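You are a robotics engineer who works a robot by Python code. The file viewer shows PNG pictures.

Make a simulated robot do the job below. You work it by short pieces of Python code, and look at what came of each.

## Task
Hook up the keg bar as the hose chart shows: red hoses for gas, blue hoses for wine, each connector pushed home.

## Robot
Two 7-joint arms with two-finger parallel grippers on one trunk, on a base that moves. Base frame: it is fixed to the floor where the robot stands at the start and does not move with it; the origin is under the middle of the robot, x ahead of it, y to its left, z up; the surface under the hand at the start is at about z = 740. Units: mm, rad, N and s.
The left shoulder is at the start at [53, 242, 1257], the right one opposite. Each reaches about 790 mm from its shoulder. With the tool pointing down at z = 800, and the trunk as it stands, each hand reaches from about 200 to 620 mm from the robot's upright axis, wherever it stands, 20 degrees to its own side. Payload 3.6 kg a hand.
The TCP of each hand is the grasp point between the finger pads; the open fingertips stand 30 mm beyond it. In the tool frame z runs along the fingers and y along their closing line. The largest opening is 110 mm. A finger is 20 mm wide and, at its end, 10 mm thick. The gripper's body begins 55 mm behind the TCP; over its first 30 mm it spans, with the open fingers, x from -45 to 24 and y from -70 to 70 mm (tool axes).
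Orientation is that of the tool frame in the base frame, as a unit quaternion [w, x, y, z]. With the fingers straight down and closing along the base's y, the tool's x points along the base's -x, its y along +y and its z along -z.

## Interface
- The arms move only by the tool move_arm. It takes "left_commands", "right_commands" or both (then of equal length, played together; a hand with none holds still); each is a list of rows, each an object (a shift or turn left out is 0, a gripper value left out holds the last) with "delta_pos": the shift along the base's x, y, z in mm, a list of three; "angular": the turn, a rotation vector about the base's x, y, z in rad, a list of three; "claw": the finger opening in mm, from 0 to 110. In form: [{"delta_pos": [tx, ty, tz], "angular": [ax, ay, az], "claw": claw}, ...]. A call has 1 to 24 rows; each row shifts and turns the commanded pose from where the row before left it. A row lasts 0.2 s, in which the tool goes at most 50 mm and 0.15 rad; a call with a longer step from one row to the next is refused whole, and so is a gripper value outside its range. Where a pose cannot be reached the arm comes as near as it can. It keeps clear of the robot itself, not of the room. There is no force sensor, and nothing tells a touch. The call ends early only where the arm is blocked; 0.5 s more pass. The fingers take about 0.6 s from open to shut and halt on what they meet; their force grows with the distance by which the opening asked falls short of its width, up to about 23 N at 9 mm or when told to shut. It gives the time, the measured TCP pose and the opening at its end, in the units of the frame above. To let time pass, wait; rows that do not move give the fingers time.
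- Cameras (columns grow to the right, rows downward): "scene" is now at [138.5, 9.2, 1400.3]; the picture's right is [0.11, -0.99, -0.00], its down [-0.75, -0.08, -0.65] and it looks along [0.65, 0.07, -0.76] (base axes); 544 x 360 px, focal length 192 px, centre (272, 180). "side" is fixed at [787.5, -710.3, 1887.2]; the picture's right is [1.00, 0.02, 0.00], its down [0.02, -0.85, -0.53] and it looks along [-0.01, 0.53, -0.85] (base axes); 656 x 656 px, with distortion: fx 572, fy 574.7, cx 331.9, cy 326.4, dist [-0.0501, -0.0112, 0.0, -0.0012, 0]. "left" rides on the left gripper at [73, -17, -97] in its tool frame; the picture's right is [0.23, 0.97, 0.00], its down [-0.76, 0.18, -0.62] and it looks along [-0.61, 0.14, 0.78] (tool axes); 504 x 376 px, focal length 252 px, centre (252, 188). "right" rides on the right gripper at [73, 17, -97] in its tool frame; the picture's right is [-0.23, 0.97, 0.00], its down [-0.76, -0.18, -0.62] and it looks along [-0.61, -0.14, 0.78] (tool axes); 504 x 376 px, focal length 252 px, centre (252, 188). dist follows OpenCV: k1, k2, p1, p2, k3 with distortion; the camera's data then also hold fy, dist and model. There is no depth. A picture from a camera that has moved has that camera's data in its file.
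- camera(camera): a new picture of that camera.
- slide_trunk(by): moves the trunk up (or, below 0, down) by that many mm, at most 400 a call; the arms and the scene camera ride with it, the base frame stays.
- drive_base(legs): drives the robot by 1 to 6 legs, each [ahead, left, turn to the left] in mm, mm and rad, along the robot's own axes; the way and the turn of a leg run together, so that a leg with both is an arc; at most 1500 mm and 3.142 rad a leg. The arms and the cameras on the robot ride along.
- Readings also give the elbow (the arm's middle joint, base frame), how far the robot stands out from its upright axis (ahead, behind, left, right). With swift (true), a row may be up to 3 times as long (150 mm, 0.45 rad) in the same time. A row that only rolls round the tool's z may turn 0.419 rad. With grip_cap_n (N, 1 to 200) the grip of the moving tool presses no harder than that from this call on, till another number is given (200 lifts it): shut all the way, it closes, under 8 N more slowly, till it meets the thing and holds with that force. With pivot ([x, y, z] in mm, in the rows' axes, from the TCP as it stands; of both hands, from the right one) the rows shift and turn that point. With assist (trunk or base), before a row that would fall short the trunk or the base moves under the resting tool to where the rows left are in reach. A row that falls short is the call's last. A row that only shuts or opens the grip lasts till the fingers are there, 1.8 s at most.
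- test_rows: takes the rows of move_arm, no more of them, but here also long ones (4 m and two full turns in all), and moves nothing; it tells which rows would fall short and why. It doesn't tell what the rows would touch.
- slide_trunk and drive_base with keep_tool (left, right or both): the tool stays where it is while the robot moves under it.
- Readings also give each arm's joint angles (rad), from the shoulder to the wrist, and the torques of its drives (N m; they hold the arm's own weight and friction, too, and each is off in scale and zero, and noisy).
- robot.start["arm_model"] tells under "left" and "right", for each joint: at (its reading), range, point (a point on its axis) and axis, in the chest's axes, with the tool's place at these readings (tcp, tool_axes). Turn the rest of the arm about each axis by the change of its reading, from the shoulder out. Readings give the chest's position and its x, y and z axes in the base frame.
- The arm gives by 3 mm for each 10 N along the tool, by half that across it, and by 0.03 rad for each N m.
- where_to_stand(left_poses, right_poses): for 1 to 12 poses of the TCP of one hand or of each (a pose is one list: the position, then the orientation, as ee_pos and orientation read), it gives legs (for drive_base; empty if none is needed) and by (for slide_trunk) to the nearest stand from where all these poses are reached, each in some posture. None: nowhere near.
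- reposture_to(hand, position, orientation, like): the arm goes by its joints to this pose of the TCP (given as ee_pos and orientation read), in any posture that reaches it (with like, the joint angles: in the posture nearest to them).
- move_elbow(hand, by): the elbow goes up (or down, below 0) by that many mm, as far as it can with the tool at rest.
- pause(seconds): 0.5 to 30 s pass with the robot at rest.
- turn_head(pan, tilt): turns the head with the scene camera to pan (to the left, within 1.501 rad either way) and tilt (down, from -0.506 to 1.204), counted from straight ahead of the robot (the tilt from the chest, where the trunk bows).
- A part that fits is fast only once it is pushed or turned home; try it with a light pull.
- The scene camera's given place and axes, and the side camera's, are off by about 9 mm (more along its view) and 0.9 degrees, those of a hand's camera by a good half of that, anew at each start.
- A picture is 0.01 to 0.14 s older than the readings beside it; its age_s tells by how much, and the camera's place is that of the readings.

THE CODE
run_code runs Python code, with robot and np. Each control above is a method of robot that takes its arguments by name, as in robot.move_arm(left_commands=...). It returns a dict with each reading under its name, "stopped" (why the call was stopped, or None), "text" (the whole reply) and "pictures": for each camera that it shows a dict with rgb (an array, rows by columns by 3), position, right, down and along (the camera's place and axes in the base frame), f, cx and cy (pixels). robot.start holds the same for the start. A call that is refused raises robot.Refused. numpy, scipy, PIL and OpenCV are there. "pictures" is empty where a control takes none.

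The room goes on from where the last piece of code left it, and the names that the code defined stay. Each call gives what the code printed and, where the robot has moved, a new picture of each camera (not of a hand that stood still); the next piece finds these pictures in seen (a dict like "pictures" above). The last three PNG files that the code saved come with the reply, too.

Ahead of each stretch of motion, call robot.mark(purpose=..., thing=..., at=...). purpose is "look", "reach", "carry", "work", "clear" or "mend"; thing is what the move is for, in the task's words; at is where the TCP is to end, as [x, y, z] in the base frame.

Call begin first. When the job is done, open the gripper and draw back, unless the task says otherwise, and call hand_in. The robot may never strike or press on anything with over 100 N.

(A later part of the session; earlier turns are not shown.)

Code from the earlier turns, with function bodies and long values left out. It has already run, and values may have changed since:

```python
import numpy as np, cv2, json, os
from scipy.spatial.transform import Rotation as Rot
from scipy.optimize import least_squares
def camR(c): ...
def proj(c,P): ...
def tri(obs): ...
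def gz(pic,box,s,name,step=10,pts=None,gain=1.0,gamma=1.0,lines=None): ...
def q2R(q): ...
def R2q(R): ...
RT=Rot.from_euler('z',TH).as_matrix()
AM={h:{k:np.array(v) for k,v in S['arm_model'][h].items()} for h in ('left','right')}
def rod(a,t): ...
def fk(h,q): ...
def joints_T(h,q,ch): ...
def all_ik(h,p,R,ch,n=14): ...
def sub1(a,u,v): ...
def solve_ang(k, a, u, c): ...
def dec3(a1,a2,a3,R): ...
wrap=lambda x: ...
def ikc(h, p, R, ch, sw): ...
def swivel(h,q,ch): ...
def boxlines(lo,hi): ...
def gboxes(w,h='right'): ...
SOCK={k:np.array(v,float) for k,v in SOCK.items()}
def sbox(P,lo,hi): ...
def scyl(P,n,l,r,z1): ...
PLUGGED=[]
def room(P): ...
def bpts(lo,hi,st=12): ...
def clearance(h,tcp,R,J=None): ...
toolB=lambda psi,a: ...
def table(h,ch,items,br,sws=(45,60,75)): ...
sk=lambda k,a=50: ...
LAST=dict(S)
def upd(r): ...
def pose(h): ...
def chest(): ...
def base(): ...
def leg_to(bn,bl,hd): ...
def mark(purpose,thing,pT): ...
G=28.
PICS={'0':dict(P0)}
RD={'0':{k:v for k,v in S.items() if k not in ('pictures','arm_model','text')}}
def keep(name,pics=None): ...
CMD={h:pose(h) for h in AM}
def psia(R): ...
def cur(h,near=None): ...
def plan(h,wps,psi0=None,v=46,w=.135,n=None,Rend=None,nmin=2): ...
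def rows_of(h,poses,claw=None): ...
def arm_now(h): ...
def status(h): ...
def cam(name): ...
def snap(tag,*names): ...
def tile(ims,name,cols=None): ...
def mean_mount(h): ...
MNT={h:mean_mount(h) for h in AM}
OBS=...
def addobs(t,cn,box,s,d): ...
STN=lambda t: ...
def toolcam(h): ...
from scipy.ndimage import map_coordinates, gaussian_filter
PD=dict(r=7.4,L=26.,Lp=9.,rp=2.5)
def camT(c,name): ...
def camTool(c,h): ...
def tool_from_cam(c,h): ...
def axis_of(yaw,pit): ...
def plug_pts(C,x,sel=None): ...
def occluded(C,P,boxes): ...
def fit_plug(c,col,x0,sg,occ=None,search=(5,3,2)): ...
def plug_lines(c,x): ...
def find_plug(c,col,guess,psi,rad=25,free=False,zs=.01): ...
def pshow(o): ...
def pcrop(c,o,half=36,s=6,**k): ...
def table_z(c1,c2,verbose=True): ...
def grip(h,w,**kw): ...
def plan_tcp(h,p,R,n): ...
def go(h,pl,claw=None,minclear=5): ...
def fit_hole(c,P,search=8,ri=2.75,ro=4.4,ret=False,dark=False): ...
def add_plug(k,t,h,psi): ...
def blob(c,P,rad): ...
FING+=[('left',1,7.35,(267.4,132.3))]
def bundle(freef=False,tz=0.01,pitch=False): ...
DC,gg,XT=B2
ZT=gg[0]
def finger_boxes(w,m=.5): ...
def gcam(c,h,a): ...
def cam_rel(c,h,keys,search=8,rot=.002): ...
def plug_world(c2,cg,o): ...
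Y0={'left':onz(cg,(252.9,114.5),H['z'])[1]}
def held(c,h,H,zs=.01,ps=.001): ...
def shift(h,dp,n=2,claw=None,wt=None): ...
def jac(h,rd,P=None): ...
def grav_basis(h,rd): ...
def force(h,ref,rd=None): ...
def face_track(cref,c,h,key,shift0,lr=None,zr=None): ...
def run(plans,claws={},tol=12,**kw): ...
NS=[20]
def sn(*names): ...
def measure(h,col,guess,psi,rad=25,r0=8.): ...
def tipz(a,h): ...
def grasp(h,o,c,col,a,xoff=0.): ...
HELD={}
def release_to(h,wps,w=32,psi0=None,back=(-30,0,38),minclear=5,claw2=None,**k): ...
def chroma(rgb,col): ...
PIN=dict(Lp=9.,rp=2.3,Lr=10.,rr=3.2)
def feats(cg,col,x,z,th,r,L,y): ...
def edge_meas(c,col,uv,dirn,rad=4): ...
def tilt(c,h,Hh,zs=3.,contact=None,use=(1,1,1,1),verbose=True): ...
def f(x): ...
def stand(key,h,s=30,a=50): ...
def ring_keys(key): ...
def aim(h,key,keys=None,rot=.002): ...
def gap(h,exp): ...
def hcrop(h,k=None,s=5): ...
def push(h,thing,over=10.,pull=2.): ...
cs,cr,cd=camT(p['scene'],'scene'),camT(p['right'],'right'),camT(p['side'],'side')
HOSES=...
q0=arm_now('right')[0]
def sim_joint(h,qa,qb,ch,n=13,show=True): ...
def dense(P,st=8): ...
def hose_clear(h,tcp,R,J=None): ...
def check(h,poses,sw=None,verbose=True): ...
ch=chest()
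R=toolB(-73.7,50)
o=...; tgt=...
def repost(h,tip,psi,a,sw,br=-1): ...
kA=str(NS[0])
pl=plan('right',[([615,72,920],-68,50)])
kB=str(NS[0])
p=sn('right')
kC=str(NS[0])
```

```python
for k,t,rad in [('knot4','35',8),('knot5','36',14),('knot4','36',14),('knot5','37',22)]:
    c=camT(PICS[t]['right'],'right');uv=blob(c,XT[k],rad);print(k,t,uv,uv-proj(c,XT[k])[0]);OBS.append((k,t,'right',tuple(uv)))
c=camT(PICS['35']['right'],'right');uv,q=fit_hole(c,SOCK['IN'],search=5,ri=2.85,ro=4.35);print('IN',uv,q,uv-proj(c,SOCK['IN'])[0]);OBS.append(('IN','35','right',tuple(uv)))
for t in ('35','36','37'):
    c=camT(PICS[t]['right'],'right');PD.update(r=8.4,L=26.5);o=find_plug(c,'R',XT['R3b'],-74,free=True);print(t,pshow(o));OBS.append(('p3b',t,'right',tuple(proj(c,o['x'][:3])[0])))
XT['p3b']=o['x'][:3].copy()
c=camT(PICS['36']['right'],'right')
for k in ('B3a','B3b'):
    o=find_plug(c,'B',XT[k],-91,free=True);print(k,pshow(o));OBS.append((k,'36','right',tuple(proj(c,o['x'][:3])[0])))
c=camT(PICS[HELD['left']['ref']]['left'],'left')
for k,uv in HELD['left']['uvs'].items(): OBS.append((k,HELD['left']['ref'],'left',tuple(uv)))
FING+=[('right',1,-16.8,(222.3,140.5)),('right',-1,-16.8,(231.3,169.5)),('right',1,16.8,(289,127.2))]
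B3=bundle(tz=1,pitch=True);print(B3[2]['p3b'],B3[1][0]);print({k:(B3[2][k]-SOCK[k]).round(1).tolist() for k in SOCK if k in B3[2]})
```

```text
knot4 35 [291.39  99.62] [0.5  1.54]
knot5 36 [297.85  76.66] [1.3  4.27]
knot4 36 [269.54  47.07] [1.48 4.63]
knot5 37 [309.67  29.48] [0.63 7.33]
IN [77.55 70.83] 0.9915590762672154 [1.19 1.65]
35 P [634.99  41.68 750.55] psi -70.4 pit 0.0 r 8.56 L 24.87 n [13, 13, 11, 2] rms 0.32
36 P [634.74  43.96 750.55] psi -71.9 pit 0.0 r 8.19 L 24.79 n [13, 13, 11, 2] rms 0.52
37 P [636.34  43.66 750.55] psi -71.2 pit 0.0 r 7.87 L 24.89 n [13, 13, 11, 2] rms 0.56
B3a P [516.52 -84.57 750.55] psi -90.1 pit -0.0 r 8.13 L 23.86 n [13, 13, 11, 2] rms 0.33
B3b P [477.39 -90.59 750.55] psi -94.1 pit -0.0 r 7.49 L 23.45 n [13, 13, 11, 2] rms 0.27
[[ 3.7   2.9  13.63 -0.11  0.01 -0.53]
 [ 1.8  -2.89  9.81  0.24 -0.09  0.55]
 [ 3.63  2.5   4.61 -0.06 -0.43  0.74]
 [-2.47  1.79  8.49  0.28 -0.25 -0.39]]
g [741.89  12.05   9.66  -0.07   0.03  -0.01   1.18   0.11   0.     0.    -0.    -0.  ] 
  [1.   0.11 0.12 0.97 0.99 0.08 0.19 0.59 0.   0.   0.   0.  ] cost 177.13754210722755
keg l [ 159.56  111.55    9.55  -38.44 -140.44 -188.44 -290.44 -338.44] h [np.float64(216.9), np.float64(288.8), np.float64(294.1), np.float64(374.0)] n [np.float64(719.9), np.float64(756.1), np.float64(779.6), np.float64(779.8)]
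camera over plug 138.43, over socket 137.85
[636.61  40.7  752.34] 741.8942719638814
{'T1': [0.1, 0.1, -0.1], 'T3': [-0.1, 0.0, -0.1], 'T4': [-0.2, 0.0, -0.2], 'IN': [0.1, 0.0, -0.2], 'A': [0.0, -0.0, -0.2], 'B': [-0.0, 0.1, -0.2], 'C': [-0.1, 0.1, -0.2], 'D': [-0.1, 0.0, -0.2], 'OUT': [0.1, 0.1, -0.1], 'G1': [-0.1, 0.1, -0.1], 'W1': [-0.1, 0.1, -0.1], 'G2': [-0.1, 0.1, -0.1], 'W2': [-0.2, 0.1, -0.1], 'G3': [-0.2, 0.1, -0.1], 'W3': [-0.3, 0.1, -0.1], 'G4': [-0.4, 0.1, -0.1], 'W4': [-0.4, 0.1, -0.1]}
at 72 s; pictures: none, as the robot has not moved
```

```python
DC,gg,XT=B3;ZT0=ZT
for t in ('0','1','10','35','36','37'):
    c=camT(PICS[t]['right'],'right');print(t,{k:np.round(np.array(uv)-proj(c,XT[k])[0],1).tolist() for k,tt,cn,uv in OBS if tt==t and cn=='right' and (k[:4]=='knot' or k[0] in 'RBp' and len(k)==3 or k in('IN','G2','C','G4'))})
for t in ('35','36','37'):
    p,R=tool_from_cam(PICS[t]['right'],'right');print(t,p-RT.T@np.array(RD[t]['right_ee_pos']))
for k in ('knot4','knot5'): print(k,XT[k],[(t,cn,np.round(np.array(uv)-proj(camT(PICS[t][cn],cn),XT[k])[0],1).tolist()) for kk,t,cn,uv in OBS if kk==k])
def table_z2(c1,c2):
    def prep(c):
        a=c['rgb'].astype(float);g=np.log(a.mean(2)+5);m=(a[...,0]>a[...,1]*1.12)&(a[...,1]>a[...,2]*1.15)&(chroma(c['rgb'],'R')<.29)
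        m=cv2.erode(m.astype(np.uint8),np.ones((13,13)));m[215:]=0;return g,m
    g1,m1=prep(c1);g2,m2=prep(c2);k=(c1['position'][2]-ZT)/(c2['position'][2]-ZT)
    h1=gaussian_filter(g1,1)-gaussian_filter(g1,3);h2=gaussian_filter(g2,k)-gaussian_filter(g2,3*k)
    v,u=np.nonzero(m2[::2,::2]);u=u*2;v=v*2;rays=np.c_[(u+.5-252)/252.4,(v+.5-188)/252.4,np.ones(len(u))]@camR(c2).T
    def warp(x):
        P=c2['position']+rays*((x[0]-c2['position'][2])/rays[:,2])[:,None];P=(P-c2['position'])@rod(np.array([0,0,1.]),x[3]/1000).T+c2['position']+[x[1],x[2],0];return P,proj(c1,P)
    P,q=warp([ZT,0,0,0]);ok=(map_coordinates(m1,[q[:,1],q[:,0]],order=0)>0)&(P[:,0]<665)
    def f(x):
        q=warp(x)[1][ok];return (map_coordinates(h1,[q[:,1]-.5,q[:,0]-.5],order=1)-h2[v[ok],u[ok]])/.01
    s=least_squares(f,[ZT,0,0,0],loss='soft_l1',x_scale=1,jac='3-point');return s.x,ok.sum()
print(table_z2(camT(PICS['36']['right'],'right'),camT(PICS['37']['right'],'right')))
```

```text
0 {'R4a': [-0.0, 0.2], 'R4b': [0.1, -0.3], 'B4a': [0.1, 0.1], 'B4b': [-0.1, 0.3], 'knot1': [0.2, -0.3], 'knot2': [0.1, -0.2], 'knot3': [0.3, -0.5], 'G4': [0.5, -0.2]}
1 {'IN': [-0.0, -0.9], 'C': [-0.0, -0.9], 'G2': [0.0, -0.8], 'G4': [-0.6, -0.9], 'R2b': [0.6, -0.8], 'R3a': [0.2, -1.0], 'R3b': [0.7, -0.9], 'R2a': [-0.6, -0.7], 'knot4': [0.1, -0.6], 'knot5': [0.2, -0.7]}
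10 {'C': [0.9, 0.7], 'G4': [0.8, 0.5], 'knot4': [0.5, 0.4], 'knot5': [0.5, 0.5], 'knot1': [0.9, 0.5]}
35 {'knot4': [0.2, 0.6], 'IN': [0.4, 0.9], 'p3b': [0.3, 0.5]}
36 {'knot5': [0.8, 3.0], 'knot4': [0.9, 3.4], 'p3b': [0.9, 2.8], 'B3a': [0.5, 3.1], 'B3b': [0.2, 3.0]}
37 {'knot5': [-0.1, 5.4], 'p3b': [-0.0, 4.4]}
35 [ 0.4  -0.2  -0.14]
36 [-0.64  1.69 -3.05]
37 [-1.02  2.46 -2.14]
knot4 [658.15 -83.69 741.67] [('0', 'side', [0.1, 0.3]), ('0', 'scene', [0.1, -0.1]), ('0', 'left', [0.3, -0.5]), ('1', 'left', [-0.3, -0.3]), ('1', 'right', [0.1, -0.6]), ('10', 'right', [0.5, 0.4]), ('35', 'right', [0.2, 0.6]), ('36', 'right', [0.9, 3.4])]
knot5 [615.39 -51.91 741.48] [('0', 'side', [0.1, 0.3]), ('0', 'scene', [0.2, 0.0]), ('0', 'left', [-0.2, -0.9]), ('1', 'left', [-0.5, -0.1]), ('1', 'right', [0.2, -0.7]), ('10', 'right', [0.5, 0.5]), ('36', 'right', [0.8, 3.0]), ('37', 'right', [-0.1, 5.4])]
(array([739.5 ,  -0.8 ,  -0.03,  -3.2 ]), np.int64(7149))
at 72 s; pictures: none, as the robot has not moved
```

```python
def rebase(c,h,rd):
    c=dict(c)
    if 'given' not in c: c['given']={k:c[k] for k in('position','right','down','along')}
    R=q2R(rd[h+'_orientation']);t,Rm=MNT[h];c['position']=np.array(rd[h+'_ee_pos'])+R@t
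    Rc=Rot.from_matrix([R@Rm,camR(c['given'])]).mean().as_matrix();c['right'],c['down'],c['along']=Rc.T;return c
for t in PICS:
    for h in AM:
        if h in PICS[t]: PICS[t][h]=rebase(PICS[t][h],h,RD[t])
B4=bundle(tz=1,pitch=True);DC,gg,XT=B4
for t in ('1','10','35','36','37'):
    c=camT(PICS[t]['right'],'right');print(t,np.mean([np.array(uv)-proj(c,XT[k])[0] for k,tt,cn,uv in OBS if tt==t and cn=='right'],0))
for t in ('1','3','4','5','9','10',HELD['left']['ref']):
    c=camT(PICS[t]['left'],'left');print(t,np.mean([np.array(uv)-proj(c,XT[k])[0] for k,tt,cn,uv in OBS if tt==t and cn=='left'],0))
print(XT['p3b'],{k:(XT[k]-SOCK[k]).round(1).tolist() for k in ('G2','A','T1','OUT','G4')})
print(table_z2(camT(PICS['36']['right'],'right'),camT(PICS['37']['right'],'right')))
```

```text
[[ 3.72  3.33 13.52 -0.12 -0.04 -0.58]
 [ 1.94 -3.2  10.74  0.25 -0.13  0.5 ]
 [ 3.63  2.49  4.66 -0.05 -0.41  0.69]
 [-2.5   1.84  8.92  0.31 -0.21 -0.45]]
g [741.7   12.1    9.64   0.26  -0.48   0.01   1.14   0.16   0.     0.    -0.    -0.  ] 
  [0.89 0.11 0.12 0.95 0.97 0.08 0.18 0.5  0.   0.   0.   0.  ] cost 161.84658804733652
keg l [ 159.96  111.95    9.95  -38.05 -140.05 -188.05 -290.05 -338.05] h [np.float64(216.7), np.float64(289.0), np.float64(294.1), np.float64(373.9)] n [np.float64(719.6), np.float64(754.9), np.float64(779.3), np.float64(779.2)]
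camera over plug 137.08, over socket 137.76
1 [ 1.1  -0.76]
10 [-0.04  0.18]
35 [0.7  0.63]
36 [0.83 0.15]
37 [-1.02 -0.05]
1 [0.05 0.42]
3 [0.18 0.65]
4 [-1.91  1.02]
5 [-0.08 -0.09]
9 [ 0.65 -0.39]
10 [ 0.07 -0.87]
30 [ 0.47 -0.58]
[637.34  40.38 747.69] {'G2': [-0.4, 0.5, -0.5], 'A': [-0.4, 0.4, -0.4], 'T1': [-0.4, 0.5, -0.4], 'OUT': [-1.2, 0.6, -0.1], 'G4': [-0.2, 0.5, -0.5]}
(array([740.24,  -1.17,   0.35,  -2.88]), np.int64(7115))
at 72 s; pictures: none, as the robot has not moved
```

```python
ZT=gg[0]
for k in SOCK:
    if k in XT: SOCK[k]=XT[k].copy()
SOCK['T2']=(SOCK['T1']+SOCK['T3'])/2
ZOFF={'left':749.2-ZT-7.96,'right':749.8-ZT-7.96};ZH={'left':-.9,'right':-.6};Y0['right']=0.
def snap(tag,*names):
    pics={n:cam(n) for n in names};keep(tag,pics);RD[tag]['cmd']={h:CMD[h] for h in AM}
    for h in AM:
        if h in PICS[tag]: PICS[tag][h]=rebase(PICS[tag][h],h,RD[tag])
    return PICS[tag]
def grasp(h,o,c,col,a=50,xoff=0.,dz=0.,L=None,th0=0.):
    x=o['x'];psi=cur(h,None)[1];psi+=(np.degrees(x[3])-psi+180)%360-180
    pc,Rc=pose(h);tipc=pc+G*Rc[:,2];tip0=cur(h)[0]
    d=axis_of(x[3],0);tgt=tip0+(x[:3]-tipc)+d*(xoff+x[6]/2-13);tgt[2]=tipz(a,h)+dz
    pl=plan(h,[(tgt+[0,0,14],psi,a),(tgt,psi,a)],v=16,w=.1) if tip0[2]-tgt[2]>20 else plan(h,[(tgt,psi,a)],v=10,w=.1)
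    cl=min(clearance(h,p,R)[0] for p,R in pl)
    if cl[0]<3: raise RuntimeError('too near %s'%(cl,))
    run({h:pl});grip(h,0);status(h);w=LAST[h+'_gripper_width']
    if not 12<w<19.5: raise RuntimeError('bad grip')
    Hh=dict(col=col,r=(w+.35)/2,L=L or x[6],a=a,x=13-x[6]/2-xoff-.5,th=th0,sL=.05 if L else 1.);Hh['z']=ZH[h]+Hh['r']-7.5-(tipz(a,h)-tipz(50,h));HELD[h]=Hh
    p=sn(h);Hh['pic']=str(NS[0]);return Hh
def inhand(h,contact=True,zs=.4,k=None,store=True):
    Hh=HELD[h];c=PICS[k or Hh['pic']][h];z0=Hh.setdefault('z0',Hh['z'])
    x,m,res=tilt(c,h,dict(Hh,z=z0),zs=zs,contact=z0 if contact else None)
    if store: Hh.update(x=x[0],z=x[1],th=x[2],L=x[3])
    cg=gcam(c,h,Hh['a'])[0];oo=dict(x=np.array([x[0],Y0[h]-.3,x[1],0,x[2],Hh['r'],x[3]]));PD['Lp']=PIN['Lp']
    u=255 if h=='left' else 262
    return [gz(c,(u-45,95,u+35,205),6,None,gamma=.75,pts=m),gz(c,(u-45,95,u+35,205),6,None,gamma=.75,lines=plug_lines(cg,oo['x']))]
o,c=measure('right','R',XT['p3b'][:2],-71,r0=7.9);i0=pcrop(c,o,half=40,s=6)
Hh=grasp('right',o,c,'R');print(Hh);tile([i0]+inhand('right'),'a.png')
```

```text
found P [637.86  40.63 749.67] psi -70.9 pit 0.0 r 7.97 L 25.30 n [13, 13, 11, 2] rms 0.55
right tip [637.65  41.27 749.97] psi,a [-70.6  49.9] lag [ 0.91 -0.09  0.15] [-0.12  0.17  0.24] w 14.6 sw 72 q [ 1.4  -0.18 -2.12  0.94  1.87 -1.96  0.17] [(21, 'grip-keg1'), (47, 'wrist-keg1')]
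{'col': 'R', 'r': 7.475, 'L': np.float64(25.29735574081382), 'a': 50, 'x': np.float64(-0.14867787040691027), 'th': 0.0, 'sL': 1.0, 'z': np.float64(-0.625), 'pic': '39'}
tilt fit x 0.02 z -0.43 pitch -1.1 L 25.64  pin z -0.79 res [ 0.2 -0.3  0.9 -0.9 -0.2  0.3 -0.1]
at 74 s; pictures: scene, right, side, a.png
```

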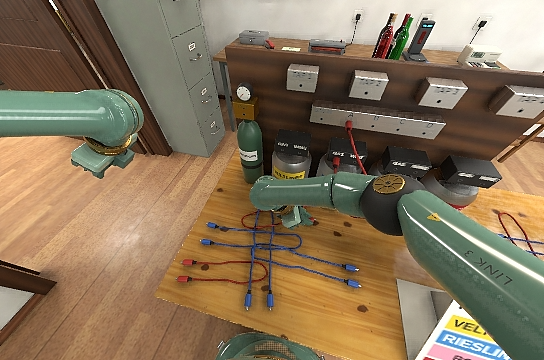

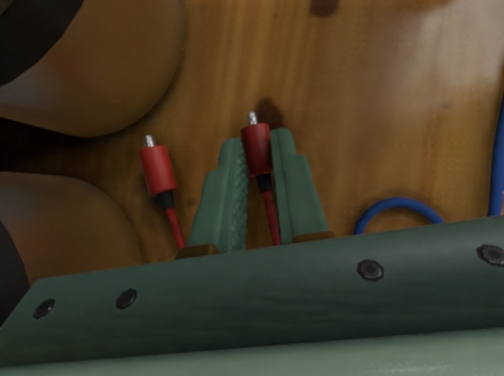

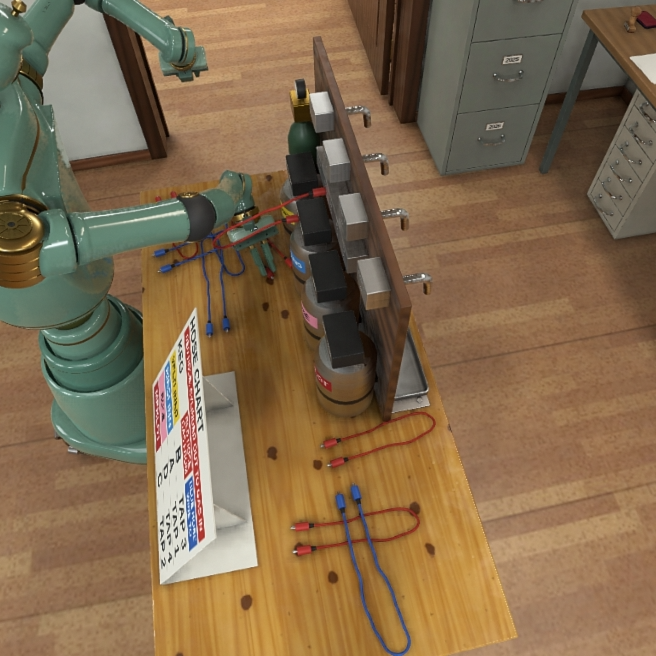

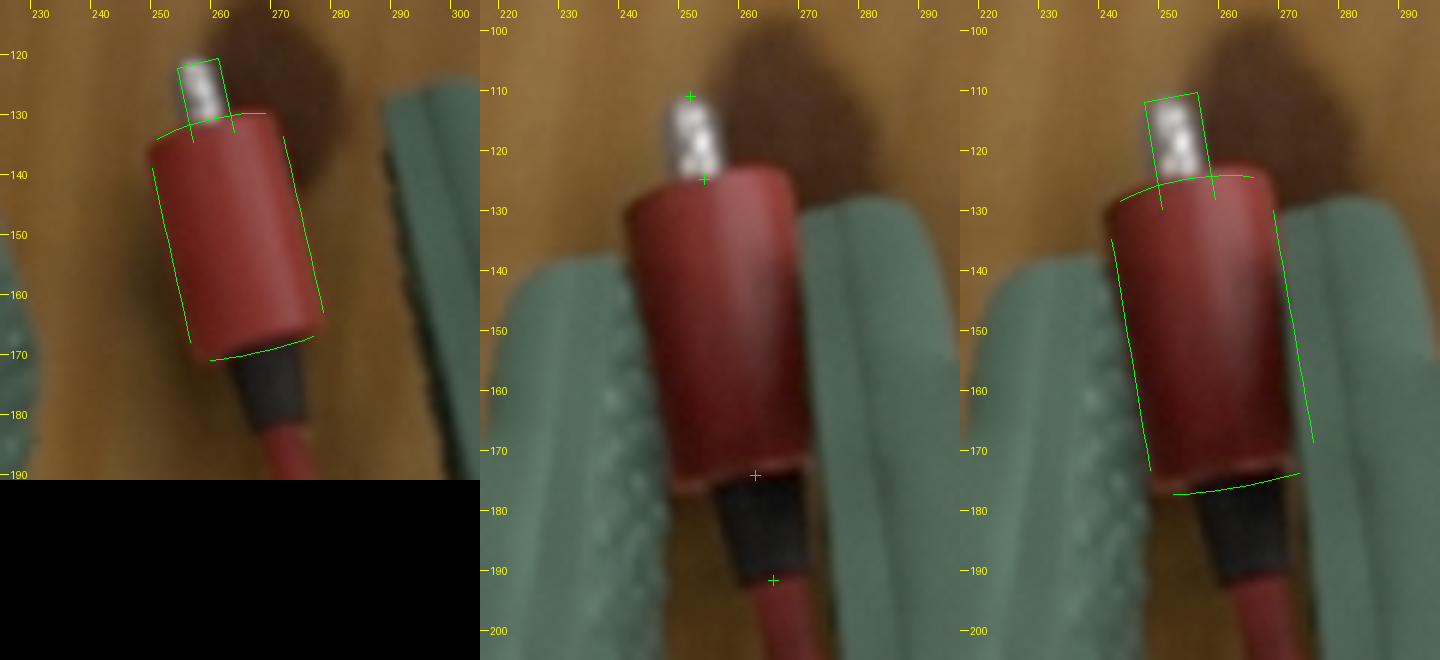

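```python
mark('carry','red hose connector to manifold GAS IN',SOCK['IN']-[13,0,0]-G*toolB(0,50)[:,2])
pl=plan('right',[([622,22,790],-70,50),([600,45,950],-60,50),([612,110,1160],-25,47),([645,240,1240],15,40),([675,385,1240],45,35)],v=30)
go('right',pl)
p=sn('scene','side')
tile([gz(p['scene'],(170,90,370,320),3.5,None,step=20),gz(p['side'],(140,70,340,300),3.5,None,step=20,gamma=.8)],'a.png')
```

```text
right 26 rows; clear ((28, 'grip-keg1'), 0) hose ((28, 'fore-A'), 2) | every row is in reach
right tip [ 673.89  385.74 1241.82] psi,a [45.  34.8] lag [-1.15  0.7   1.74] [ 0.08 -0.19  0.04] w 14.6 sw 110 q [ 1.86 -0.37 -1.07  0.97  1.27 -1.47 -2.07] [(154, 'grip-reg'), (218, 'upper-chart')]
at 81 s; pictures: scene, right, side, a.png
```

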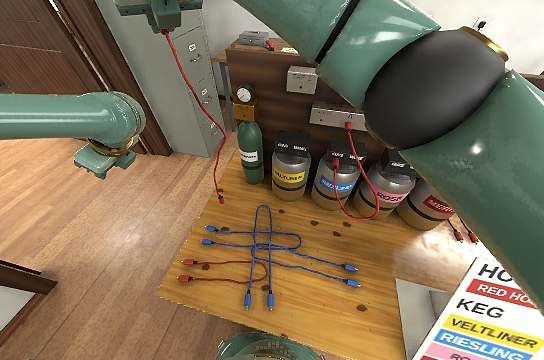

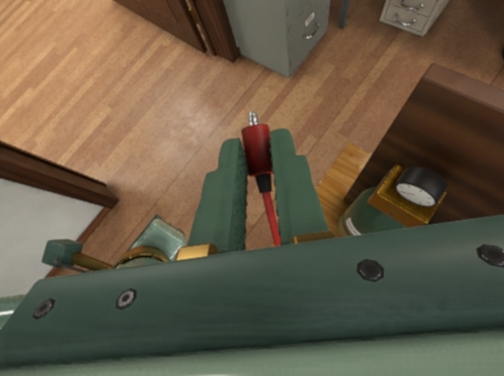

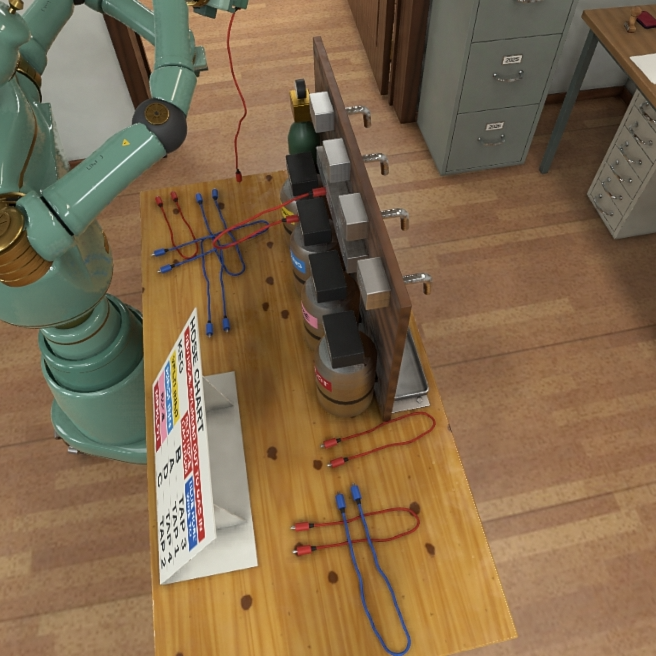

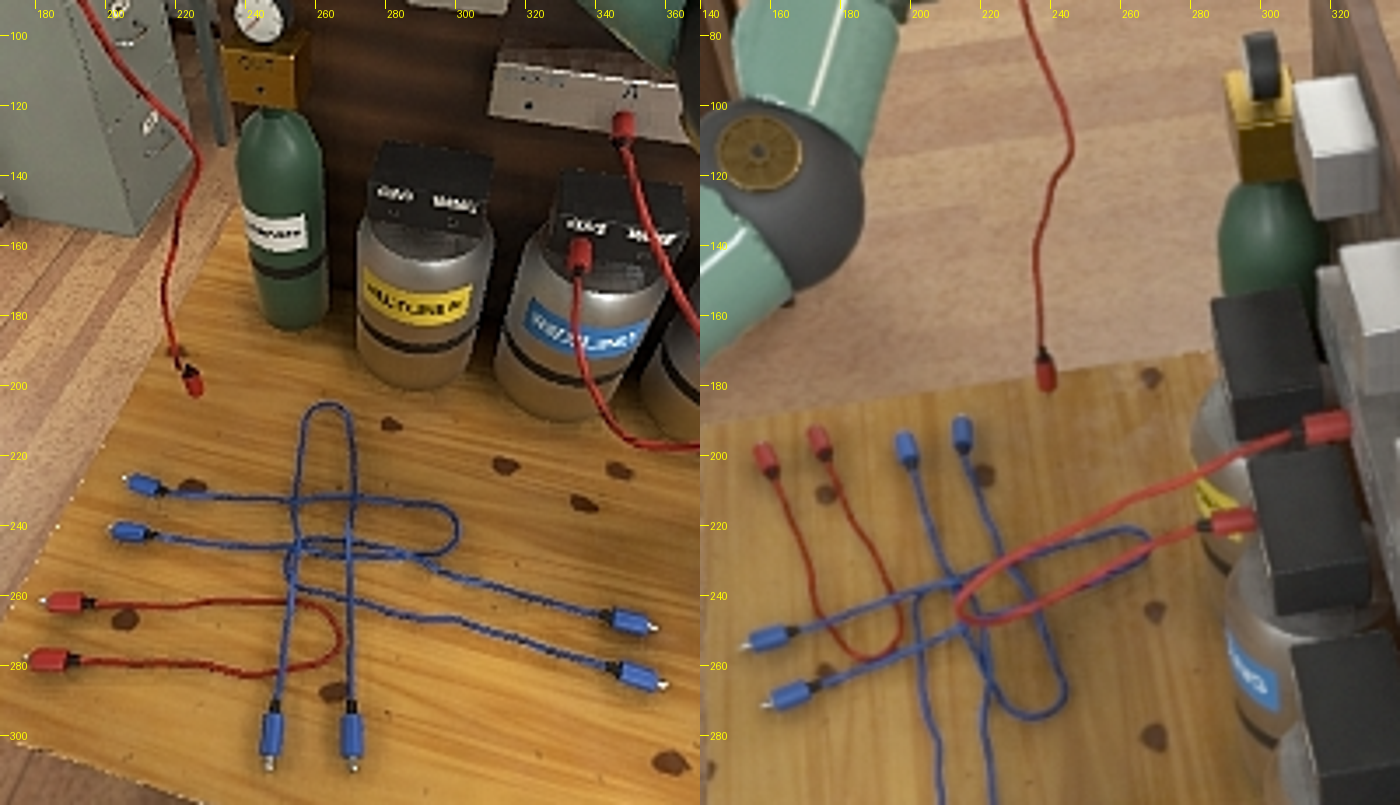

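```python
def stand(key,h,s=30):
    Hh=HELD[h];th=Hh.get('th',0);return SOCK[key]-[s+Hh['L']/2+Hh['x'],0,Hh['z']-Hh['x']*th]
def ains(h): return HELD[h]['a']+np.degrees(HELD[h].get('th',0))
ZB={'left':.3,'right':.2}
def aim(h,key,keys=None,rot=.002):
    Hh=HELD[h];p=sn(h);c=p[h];Hh['ref']=str(NS[0])
    cg=gcam(c,h,Hh['a'])[0];uv=feats(cg,Hh['col'],Hh['x'],Hh['z'],Hh['th'],Hh['r'],Hh['L'],Y0[h]-.3);dn=(uv[0]-uv[3])/np.linalg.norm(uv[0]-uv[3])
    m=edge_meas(c,Hh['col'],uv,dn);m0=edge_meas(PICS[Hh['pic']][h],Hh['col'],uv,dn);print('edge change since grasp',((m-m0)@dn)[1:].round(1))
    c2,uvs=cam_rel(c,h,keys or ring_keys(key),rot=rot);R=camR(c2)@camR(cg).T
    th=Hh.get('th',0);d=np.array([np.cos(th),0,np.sin(th)]);P=np.array([Hh['x'],Y0[h],Hh['z']])
    W=lambda Q:c2['position']+R@(Q-cg['position'])
    Hh.update(cref=c2,cg=cg,front=P+d*Hh['L']/2);pin=W(P+d*(Hh['L']/2+6))-SOCK[key];fr=W(Hh['front'])-SOCK[key];Hh['err']=np.array([fr[0],pin[1],pin[2]-ZB[h]]);Hh['key']=key;Hh['uvs']=uvs
    print('offset to socket',Hh['err'],'axis',np.degrees((R@d)[1:]))
    return gz(c,(140,10,380,200),3.4,None,step=0,gamma=.65,pts=list(uvs.values())+list(m0))
go('right',plan('right',[([688,385,1185],40,38),([712,250,1110],20,46),(stand('IN','right'),0,ains('right'))],v=28))
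im=aim('right','IN');p=sn('scene','side');tile([im,gz(p['scene'],(180,130,340,260),5,None,step=20)],'a.png')
```

```text
right 16 rows; clear ((44, 'grip-plugA'), 15) hose ((40, 'grip-A'), 15) | every row is in reach
right tip [ 736.28   71.23 1038.3 ] psi,a [-0.1 48.9] lag [-0.17  0.08  2.13] [ 0.03 -0.01 -0.07] w 14.6 sw 108 q [ 1.49  0.33 -1.27  1.75  1.41 -2.13 -1.06] [(45, 'grip-plugA'), (64, 'cam-tap2')]
edge change since grasp [-0.2 -0.2 -0.5]
rings ['IN'] cam shift [-0.75 -0.2  -0.26] [-0.01  0.    0.  ] res 0.00 sd z 1.43
offset to socket [-30.85  -0.02   1.71] axis [-0.13  0.03]
at 88 s; pictures: scene, right, side, a.png
```

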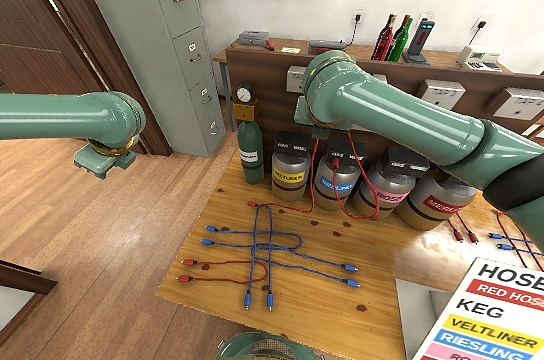

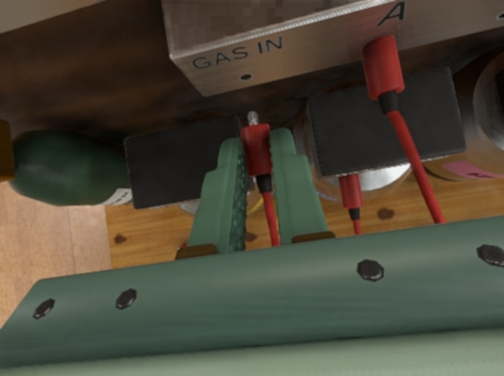

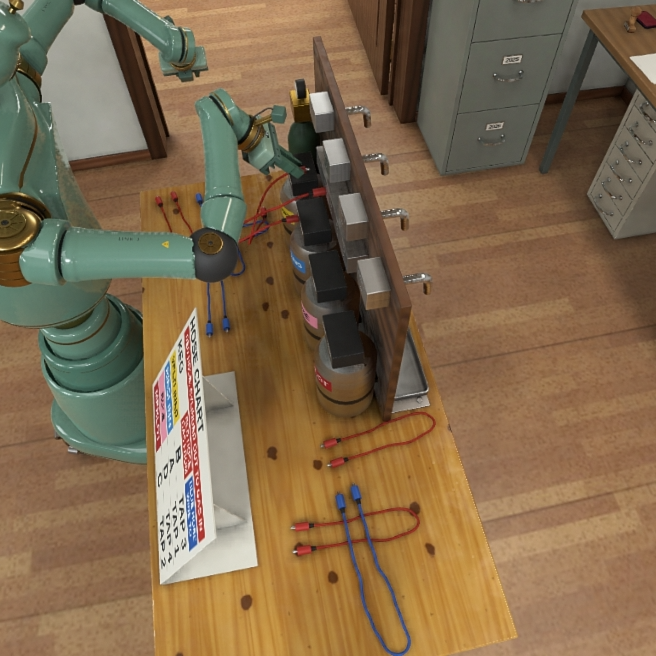

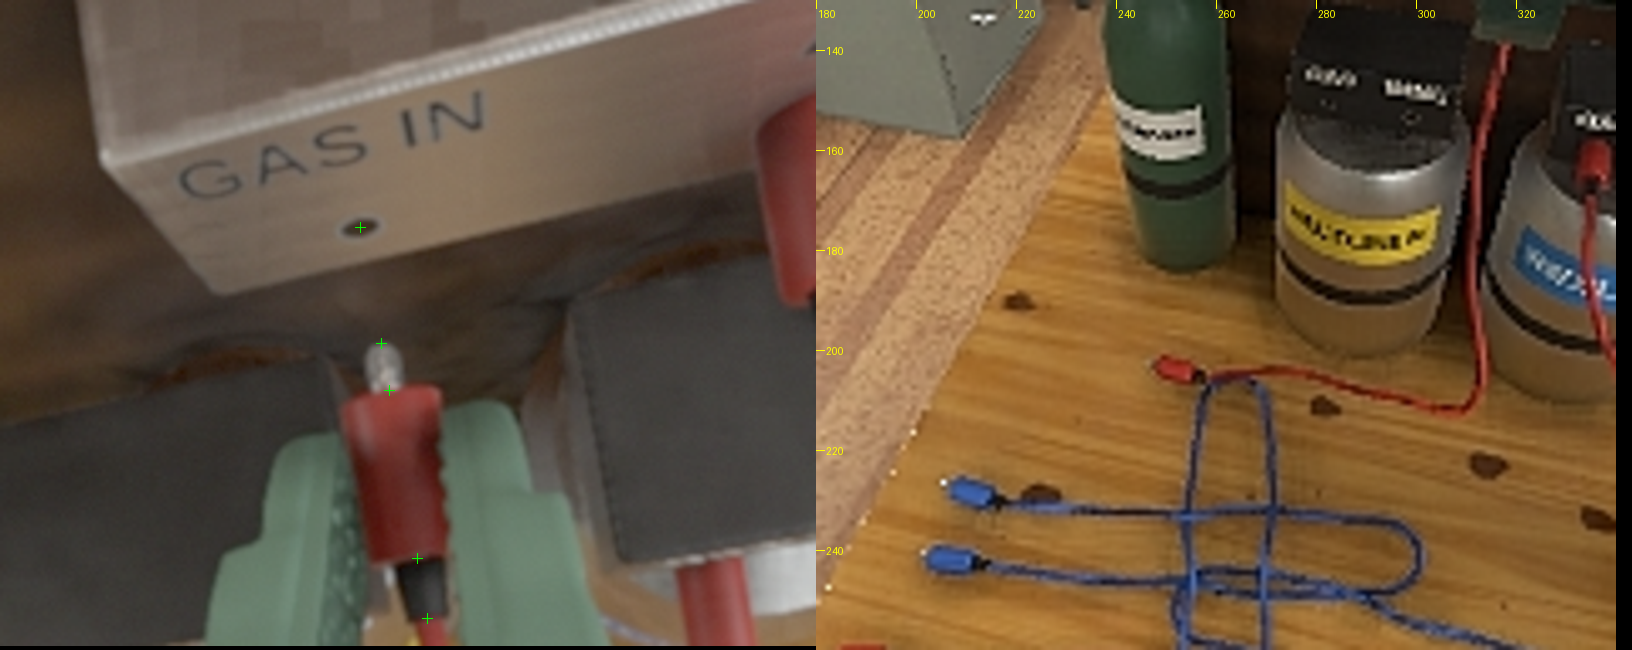

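```python
def face_reg(cref,ct,P,step=.5,verbose=True):
    """shift of camera ct (3 values) that matches face points P as seen by the located camera cref"""
    uv0=proj(cref,P);uv1=proj(ct,P);ok=(uv0[:,0]>3)&(uv0[:,0]<501)&(uv0[:,1]>3)&(uv1[:,0]>6)&(uv1[:,0]<498)&(uv1[:,1]>6);P=P[ok]
    def prep(c):
        g=np.log(c['rgb'].astype(float).mean(2)+10);return gaussian_filter(g,.6)-gaussian_filter(g,3)
    smp=lambda g,uv:map_coordinates(g,[uv[:,1]-.5,uv[:,0]-.5],order=1,mode='nearest');g0,g1=prep(cref),prep(ct)
    a=smp(g0,proj(cref,P));a=(a-a.mean())/a.std()
    at=lambda d:dict(ct,position=ct['position']+d)
    def f(d):
        b=smp(g1,proj(at(d),P));return (b-b.mean())/b.std()-a
    best=min(([x,y,0] for x in np.arange(-3,3.1,.75) for y in np.arange(-3,3.1,.75)),key=lambda d:(f(np.array(d,float))**2).sum())
    o=least_squares(f,np.array(best,float)+1e-3,jac='3-point');q=1-np.mean(o.fun**2)/2
    if verbose: print('face shift',o.x,'match %.2f'%q)
    return at(o.x),q
def grid(key,lr,zr):
    s=SOCK[key];L,Z=np.meshgrid(np.arange(*lr,.5),np.arange(*zr,.7));return np.c_[0*L.ravel()+s[0],L.ravel()+s[1],Z.ravel()+s[2]]
REF={}
REF['man'],_=cam_rel(PICS['30']['left'],'left',['IN','A','B','C'])
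Hh=HELD['right'];P=np.vstack([grid('IN',(-27,28),(8,25)),grid('IN',(-7,7),(-7,8)),grid('A',(-9,9),(11,25))])
c2,q=face_reg(REF['man'],Hh['cref'],P)
def reaim(h,c2):
    Hh=HELD[h];cg=Hh['cg'];R=camR(c2)@camR(cg).T;th=Hh['th'];d=np.array([np.cos(th),0,np.sin(th)]);P=np.array([Hh['x'],Y0[h],Hh['z']]);W=lambda Q:c2['position']+R@(Q-cg['position'])
    pin=W(P+d*(Hh['L']/2+6))-SOCK[Hh['key']];fr=W(Hh['front'])-SOCK[Hh['key']];Hh['cref']=c2;Hh['err']=np.array([fr[0],pin[1],pin[2]-ZB[h]]);print('offset to socket',Hh['err'],'ring check',{k:(proj(c2,SOCK[k])[0]-uv).round(2) for k,uv in Hh['uvs'].items()})
reaim('right',c2)
# seating of the two finished connectors, from their rear edges
for k in ('A','G2'):
    x0=[*(SOCK[k]-[12.85,0,0]),0,0,7.5,25.7];oo=fit_plug(c2,'R',x0,[3,2,.01,.03,.001,.5,.01],search=(3,2));print(k,pshow(oo),oo['x'][:3]-x0[:3])
    uv=feats(c2,'R',x0[0],x0[2],0,7.5,25.7,x0[1]);dn=(uv[0]-uv[3])/np.linalg.norm(uv[0]-uv[3]);print('  edges (px toward the face)',((edge_meas(c2,'R',uv,dn,rad=3)-uv)@dn)[1:])
```

```text
rings ['IN', 'A', 'B', 'C'] cam shift [-0.01  0.08 -0.76] [-0.01  0.01 -0.02] res 0.02 sd z 0.16
face shift [ 0.94  0.19 -1.7 ] match 0.91
offset to socket [-29.9    0.17   0.01] ring check {'IN': array([0.07, 0.11])}
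A P [ 765.76    1.12 1035.75] psi -0.2 pit 0.0 r 8.14 L 25.70 n [13, 11, 8, 2] rms 0.50 [-0.67 -0.07 -0.  ]
  edges (px toward the face) [-1.01 -1.39 -2.03]
G2 P [705.54  10.44 958.44] psi -0.4 pit 0.0 r 7.64 L 25.70 n [13, 13, 11, 11] rms 0.48 [-1.23  0.49  0.  ]
  edges (px toward the face) [-1.22 -1.8  -1.38]
at 88 s; pictures: none, as the robot has not moved
```

```python
def hcrop(h,k=None,s=5):
    u=215 if h=='left' else 222
    return gz(PICS[k or str(NS[0])][h],(u,95,u+75,200),s,None,step=0,gamma=.65)
def edges_now(h,k=None):
    Hh=HELD[h];uv=feats(Hh['cg'],Hh['col'],Hh['x'],Hh['z'],Hh['th'],Hh['r'],Hh['L'],Y0[h]-.3);dn=(uv[0]-uv[3])/np.linalg.norm(uv[0]-uv[3])
    return ((edge_meas(PICS[k or str(NS[0])][h],Hh['col'],uv,dn)-edge_meas(PICS[Hh['ref']][h],Hh['col'],uv,dn))@dn)[1:]/1.86
def gap(h,exp):
    Hh=HELD[h];p=sn(h);e=Hh['err']
    c2,q=face_track(Hh['cref'],p[h],h,Hh['key'],np.array([-e[0]-exp+1.5,-e[1],-e[2]]));R=camR(c2)@camR(Hh['cg']).T;Hh['cnow']=c2
    g=c2['position']+R@(Hh['front']-Hh['cg']['position'])-SOCK[Hh['key']];F=force(h,RD[Hh['ref']])
    print('front-socket',g,'match %.2f'%q,'force',F.round(1),'lag',(pose(h)[0]-CMD[h][0]).round(1),'slip',edges_now(h).round(1));return g,q,F
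def push(h,thing,over=11.,pull=0.):
    Hh=HELD[h];e=Hh['err'];key=Hh['key'];p0,R0=CMD[h];g0=-e[0];lat=np.array([0,-e[1],-e[2]]);ims=[hcrop(h)]
    mark('work',thing,p0+lat+[g0,0,0]);Hh.update(p0=p0+lat+[g0,0,0],R0=R0)
    run({h:[(p0+lat*s+[x,0,0],R0) for s,x in ((.7,(g0-13)*.45),(1,g0-13),(1,g0-8),(1,g0-3.5),(1,g0+1))]},tol=16)
    g,q,F=gap(h,5);ims.append(hcrop(h))
    if g[0]<-7.5 or q<.6 or F[0]>19: tile(ims,'a.png');raise RuntimeError('pin not in')
    run({h:[(p0+lat+[g0+x,0,0],R0) for x in (1+(over-1)*.55,over)]},tol=20)
    g,q,F=gap(h,0);ims.append(hcrop(h));Hh['seat']=g
    if g[0]<-1.3: tile(ims,'a.png');raise RuntimeError('not home')
    run({h:[(p0+lat+[g0+x,0,0],R0) for x in (over*.4,-pull)]},tol=20)
    g,q,F=gap(h,0);ims.append(hcrop(h));tile(ims,'a.png');PLUGGED.append(key);return ims
ims=push('right','red hose connector into manifold GAS IN')
grip('right',32);gap('right',0);ims.append(hcrop('right'));tile(ims,'a.png')
c2=HELD['right']['cnow']
for k in ('IN','A','G2'):
    x0=[*(SOCK[k]-[12.85,0,0])];uv=feats(c2,'R',x0[0],x0[2],0,7.5,25.7,x0[1]);dn=(uv[0]-uv[3])/np.linalg.norm(uv[0]-uv[3]);print(k,'edges (px toward the face)',((edge_meas(c2,'R',uv,dn,rad=3)-uv)@dn)[1:])
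gz(c2,(210,70,430,200),6,'b.png',gamma=.7)
```

```text
Traceback (most recent call last):
  File "code61", line 24, in <module>
    ims=push('right','red hose connector into manifold GAS IN')
  File "code61", line 14, in push
    Hh=HELD[h];e=Hh['err'];key=Hh['key'];p0,R0=CMD[h];g0=-e[0];lat=np.array([0,-e[1],-e[2]]);ims=[hcrop(h)]
                                                                                                  ~~~~~^^^
  File "code61", line 4, in hcrop
    return gz(PICS[k or str(NS[0])][h],(u,95,u+75,200),s,None,step=0,gamma=.65)
              ~~~~~~~~~~~~~~~~~~~~~^^^
KeyError: 'right'
at 88 s; pictures: none, as the robot has not moved
```

```python
def lastk(h): return [k for k in PICS if h in PICS[k]][-1]
def hcrop(h,k=None,s=5):
    u=215 if h=='left' else 222
    return gz(PICS[k or lastk(h)][h],(u,95,u+75,200),s,None,step=0,gamma=.65)
ims=push('right','red hose connector into manifold GAS IN')
grip('right',32);gap('right',0);ims.append(hcrop('right'));tile(ims,'a.png')
c2=HELD['right']['cnow']
for k in ('IN','A','G2'):
    x0=[*(SOCK[k]-[12.85,0,0])];uv=feats(c2,'R',x0[0],x0[2],0,7.5,25.7,x0[1]);dn=(uv[0]-uv[3])/np.linalg.norm(uv[0]-uv[3]);print(k,'edges (px toward the face)',((edge_meas(c2,'R',uv,dn,rad=3)-uv)@dn)[1:])
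gz(c2,(210,70,430,200),6,'b.png',gamma=.7)
```

```text
front-socket [-4.16 -0.16  0.06] match 0.91 force [8.9 0.6 3.1] lag [-5.6 -0.7  0.7] slip [ 0.  -0.2 -0.2]
front-socket [-0.07  0.3   0.45] match 0.85 force [23.1  4.4  2.3] lag [-10.    0.5   2.6] slip [-0.  -0.5 -0.3]
front-socket [-0.15  0.25  0.52] match 0.86 force [1.5 0.4 0. ] lag [0.5 0.5 2.1] slip [ 0.  -0.6 -0.4]
front-socket [ 0.34  0.23 -0.11] match 0.85 force [-1.6 -0.5  1.1] lag [-0.1  0.1 -0.4] slip [-0.3 -1.  -0.9]
IN edges (px toward the face) [-0.14 -1.43 -1.19]
A edges (px toward the face) [-1.06 -1.34 -1.36]
G2 edges (px toward the face) [-2.36 -2.06  0.53]
at 91 s; pictures: scene, right, side, a.png, b.png
```

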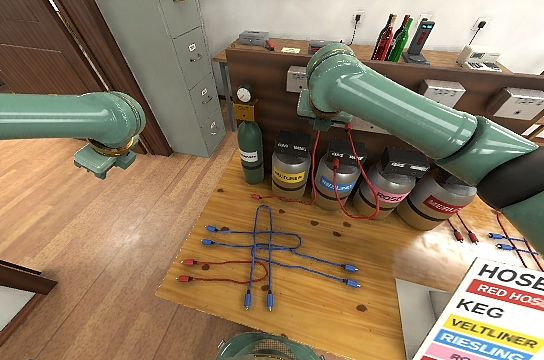

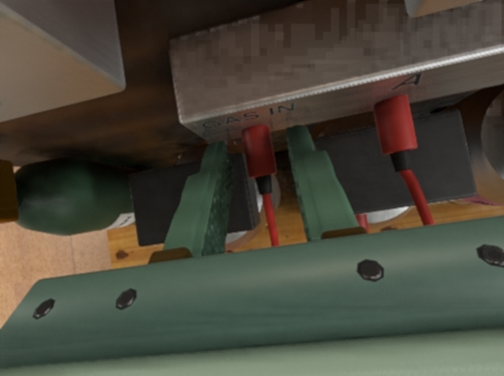

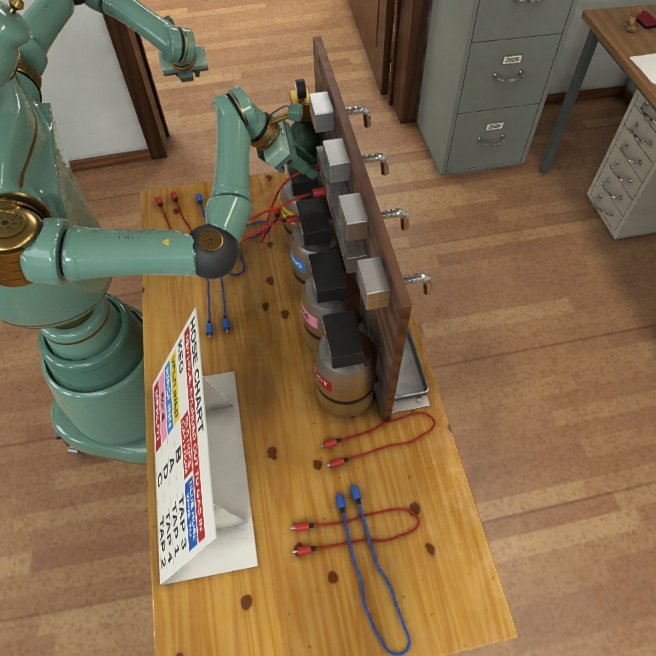

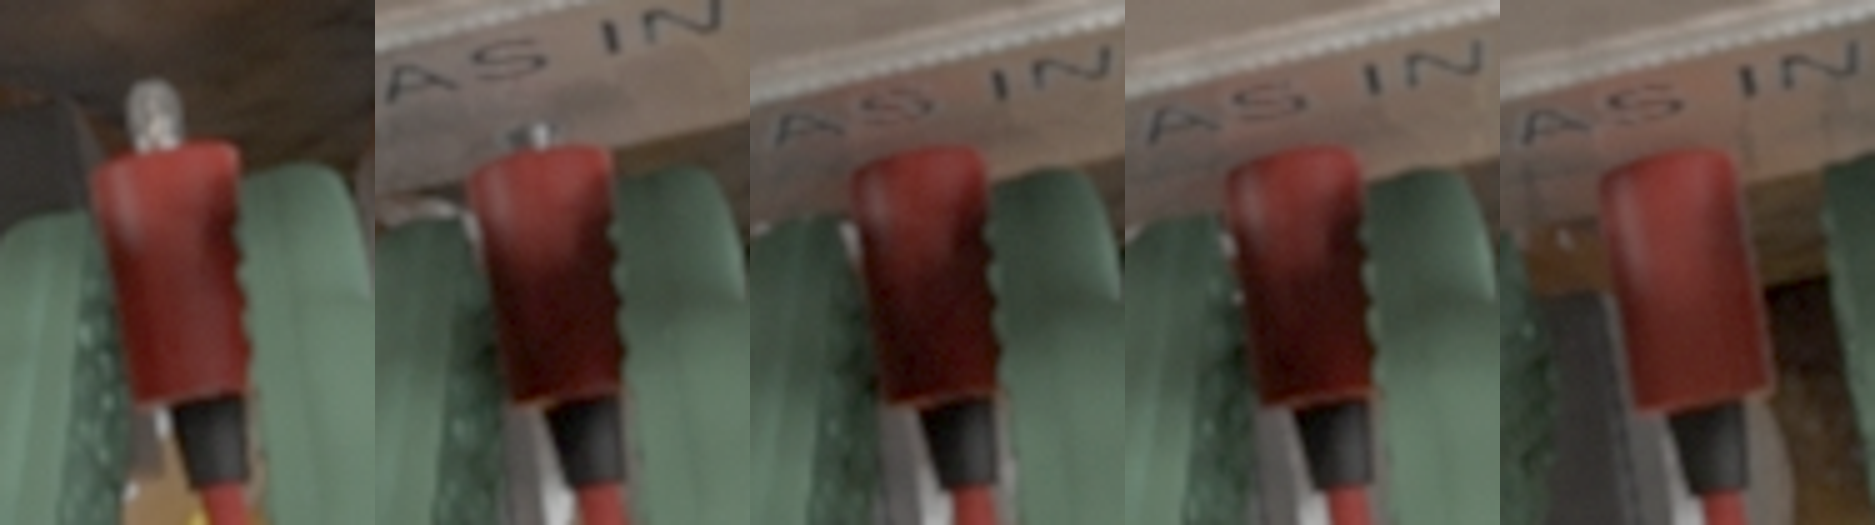

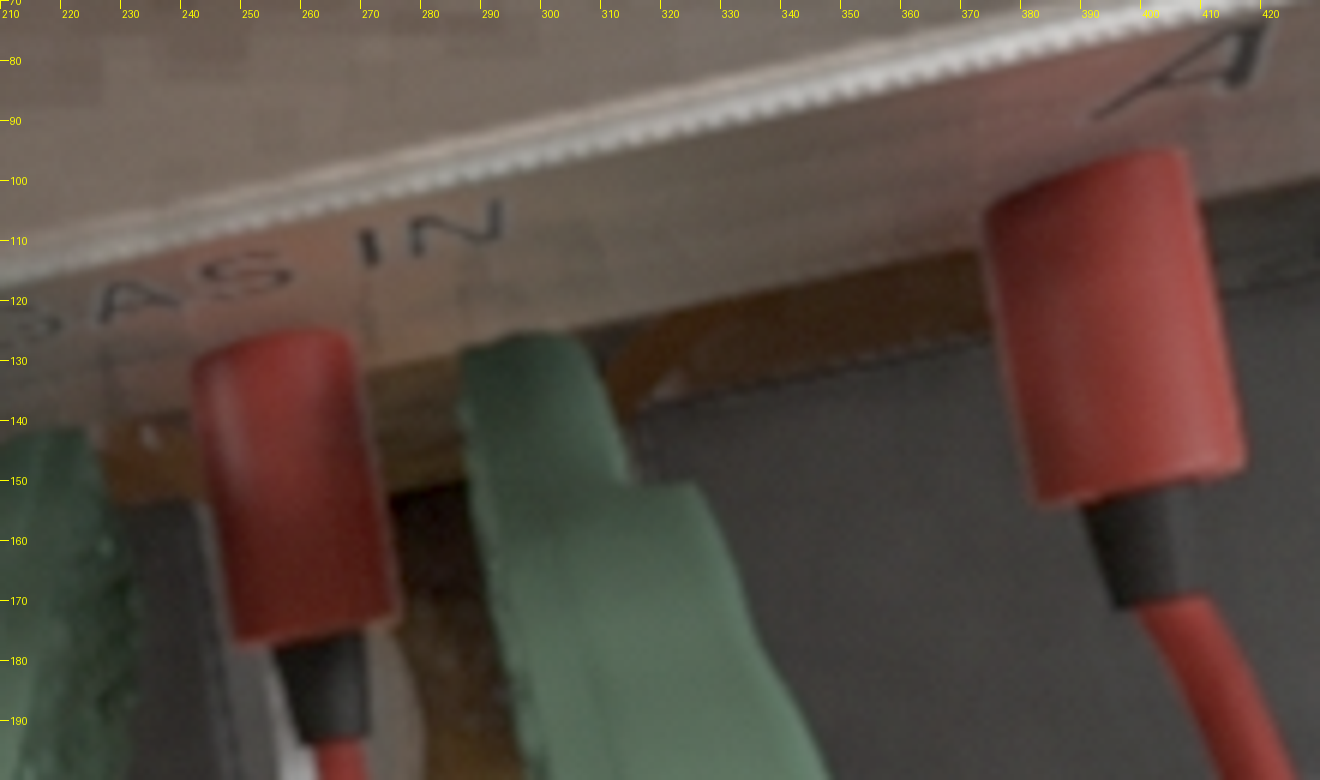

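```python
def retreat(h,wps,back=(-30,0,38),claw=None,**k):
    P,psi,a=cur(h,0);go(h,plan(h,[(P+back,psi,a)]+wps,psi0=psi,**k),claw=claw)
mark('clear','red hose in GAS IN',np.array([650,-260,1130])-G*toolB(-35,55)[:,2])
retreat('right',[([690,-40,1130],-10,50),([650,-260,1130],-35,55)])
p=sn('scene','side')
tile([gz(p['scene'],(230,110,340,230),6,None,step=10),gz(p['side'],(220,140,330,260),6,None,step=10,gamma=.8)],'a.png')
```

```text
right 11 rows; clear ((34, 'grip-plugIN'), 0) hose ((67, 'grip-A'), 2) | every row is in reach
right tip [ 650.61 -260.95 1130.35] psi,a [-35.   55.1] lag [ 0.67 -0.9   0.36] [-0.11  0.14 -0.01] w 31.6 sw 99 q [ 1.87  1.19 -1.34  2.17  2.16 -2.46 -0.62] [(122, 'grip-tap3'), (175, 'upper-chart')]
at 94 s; pictures: scene, right, side, a.png
```

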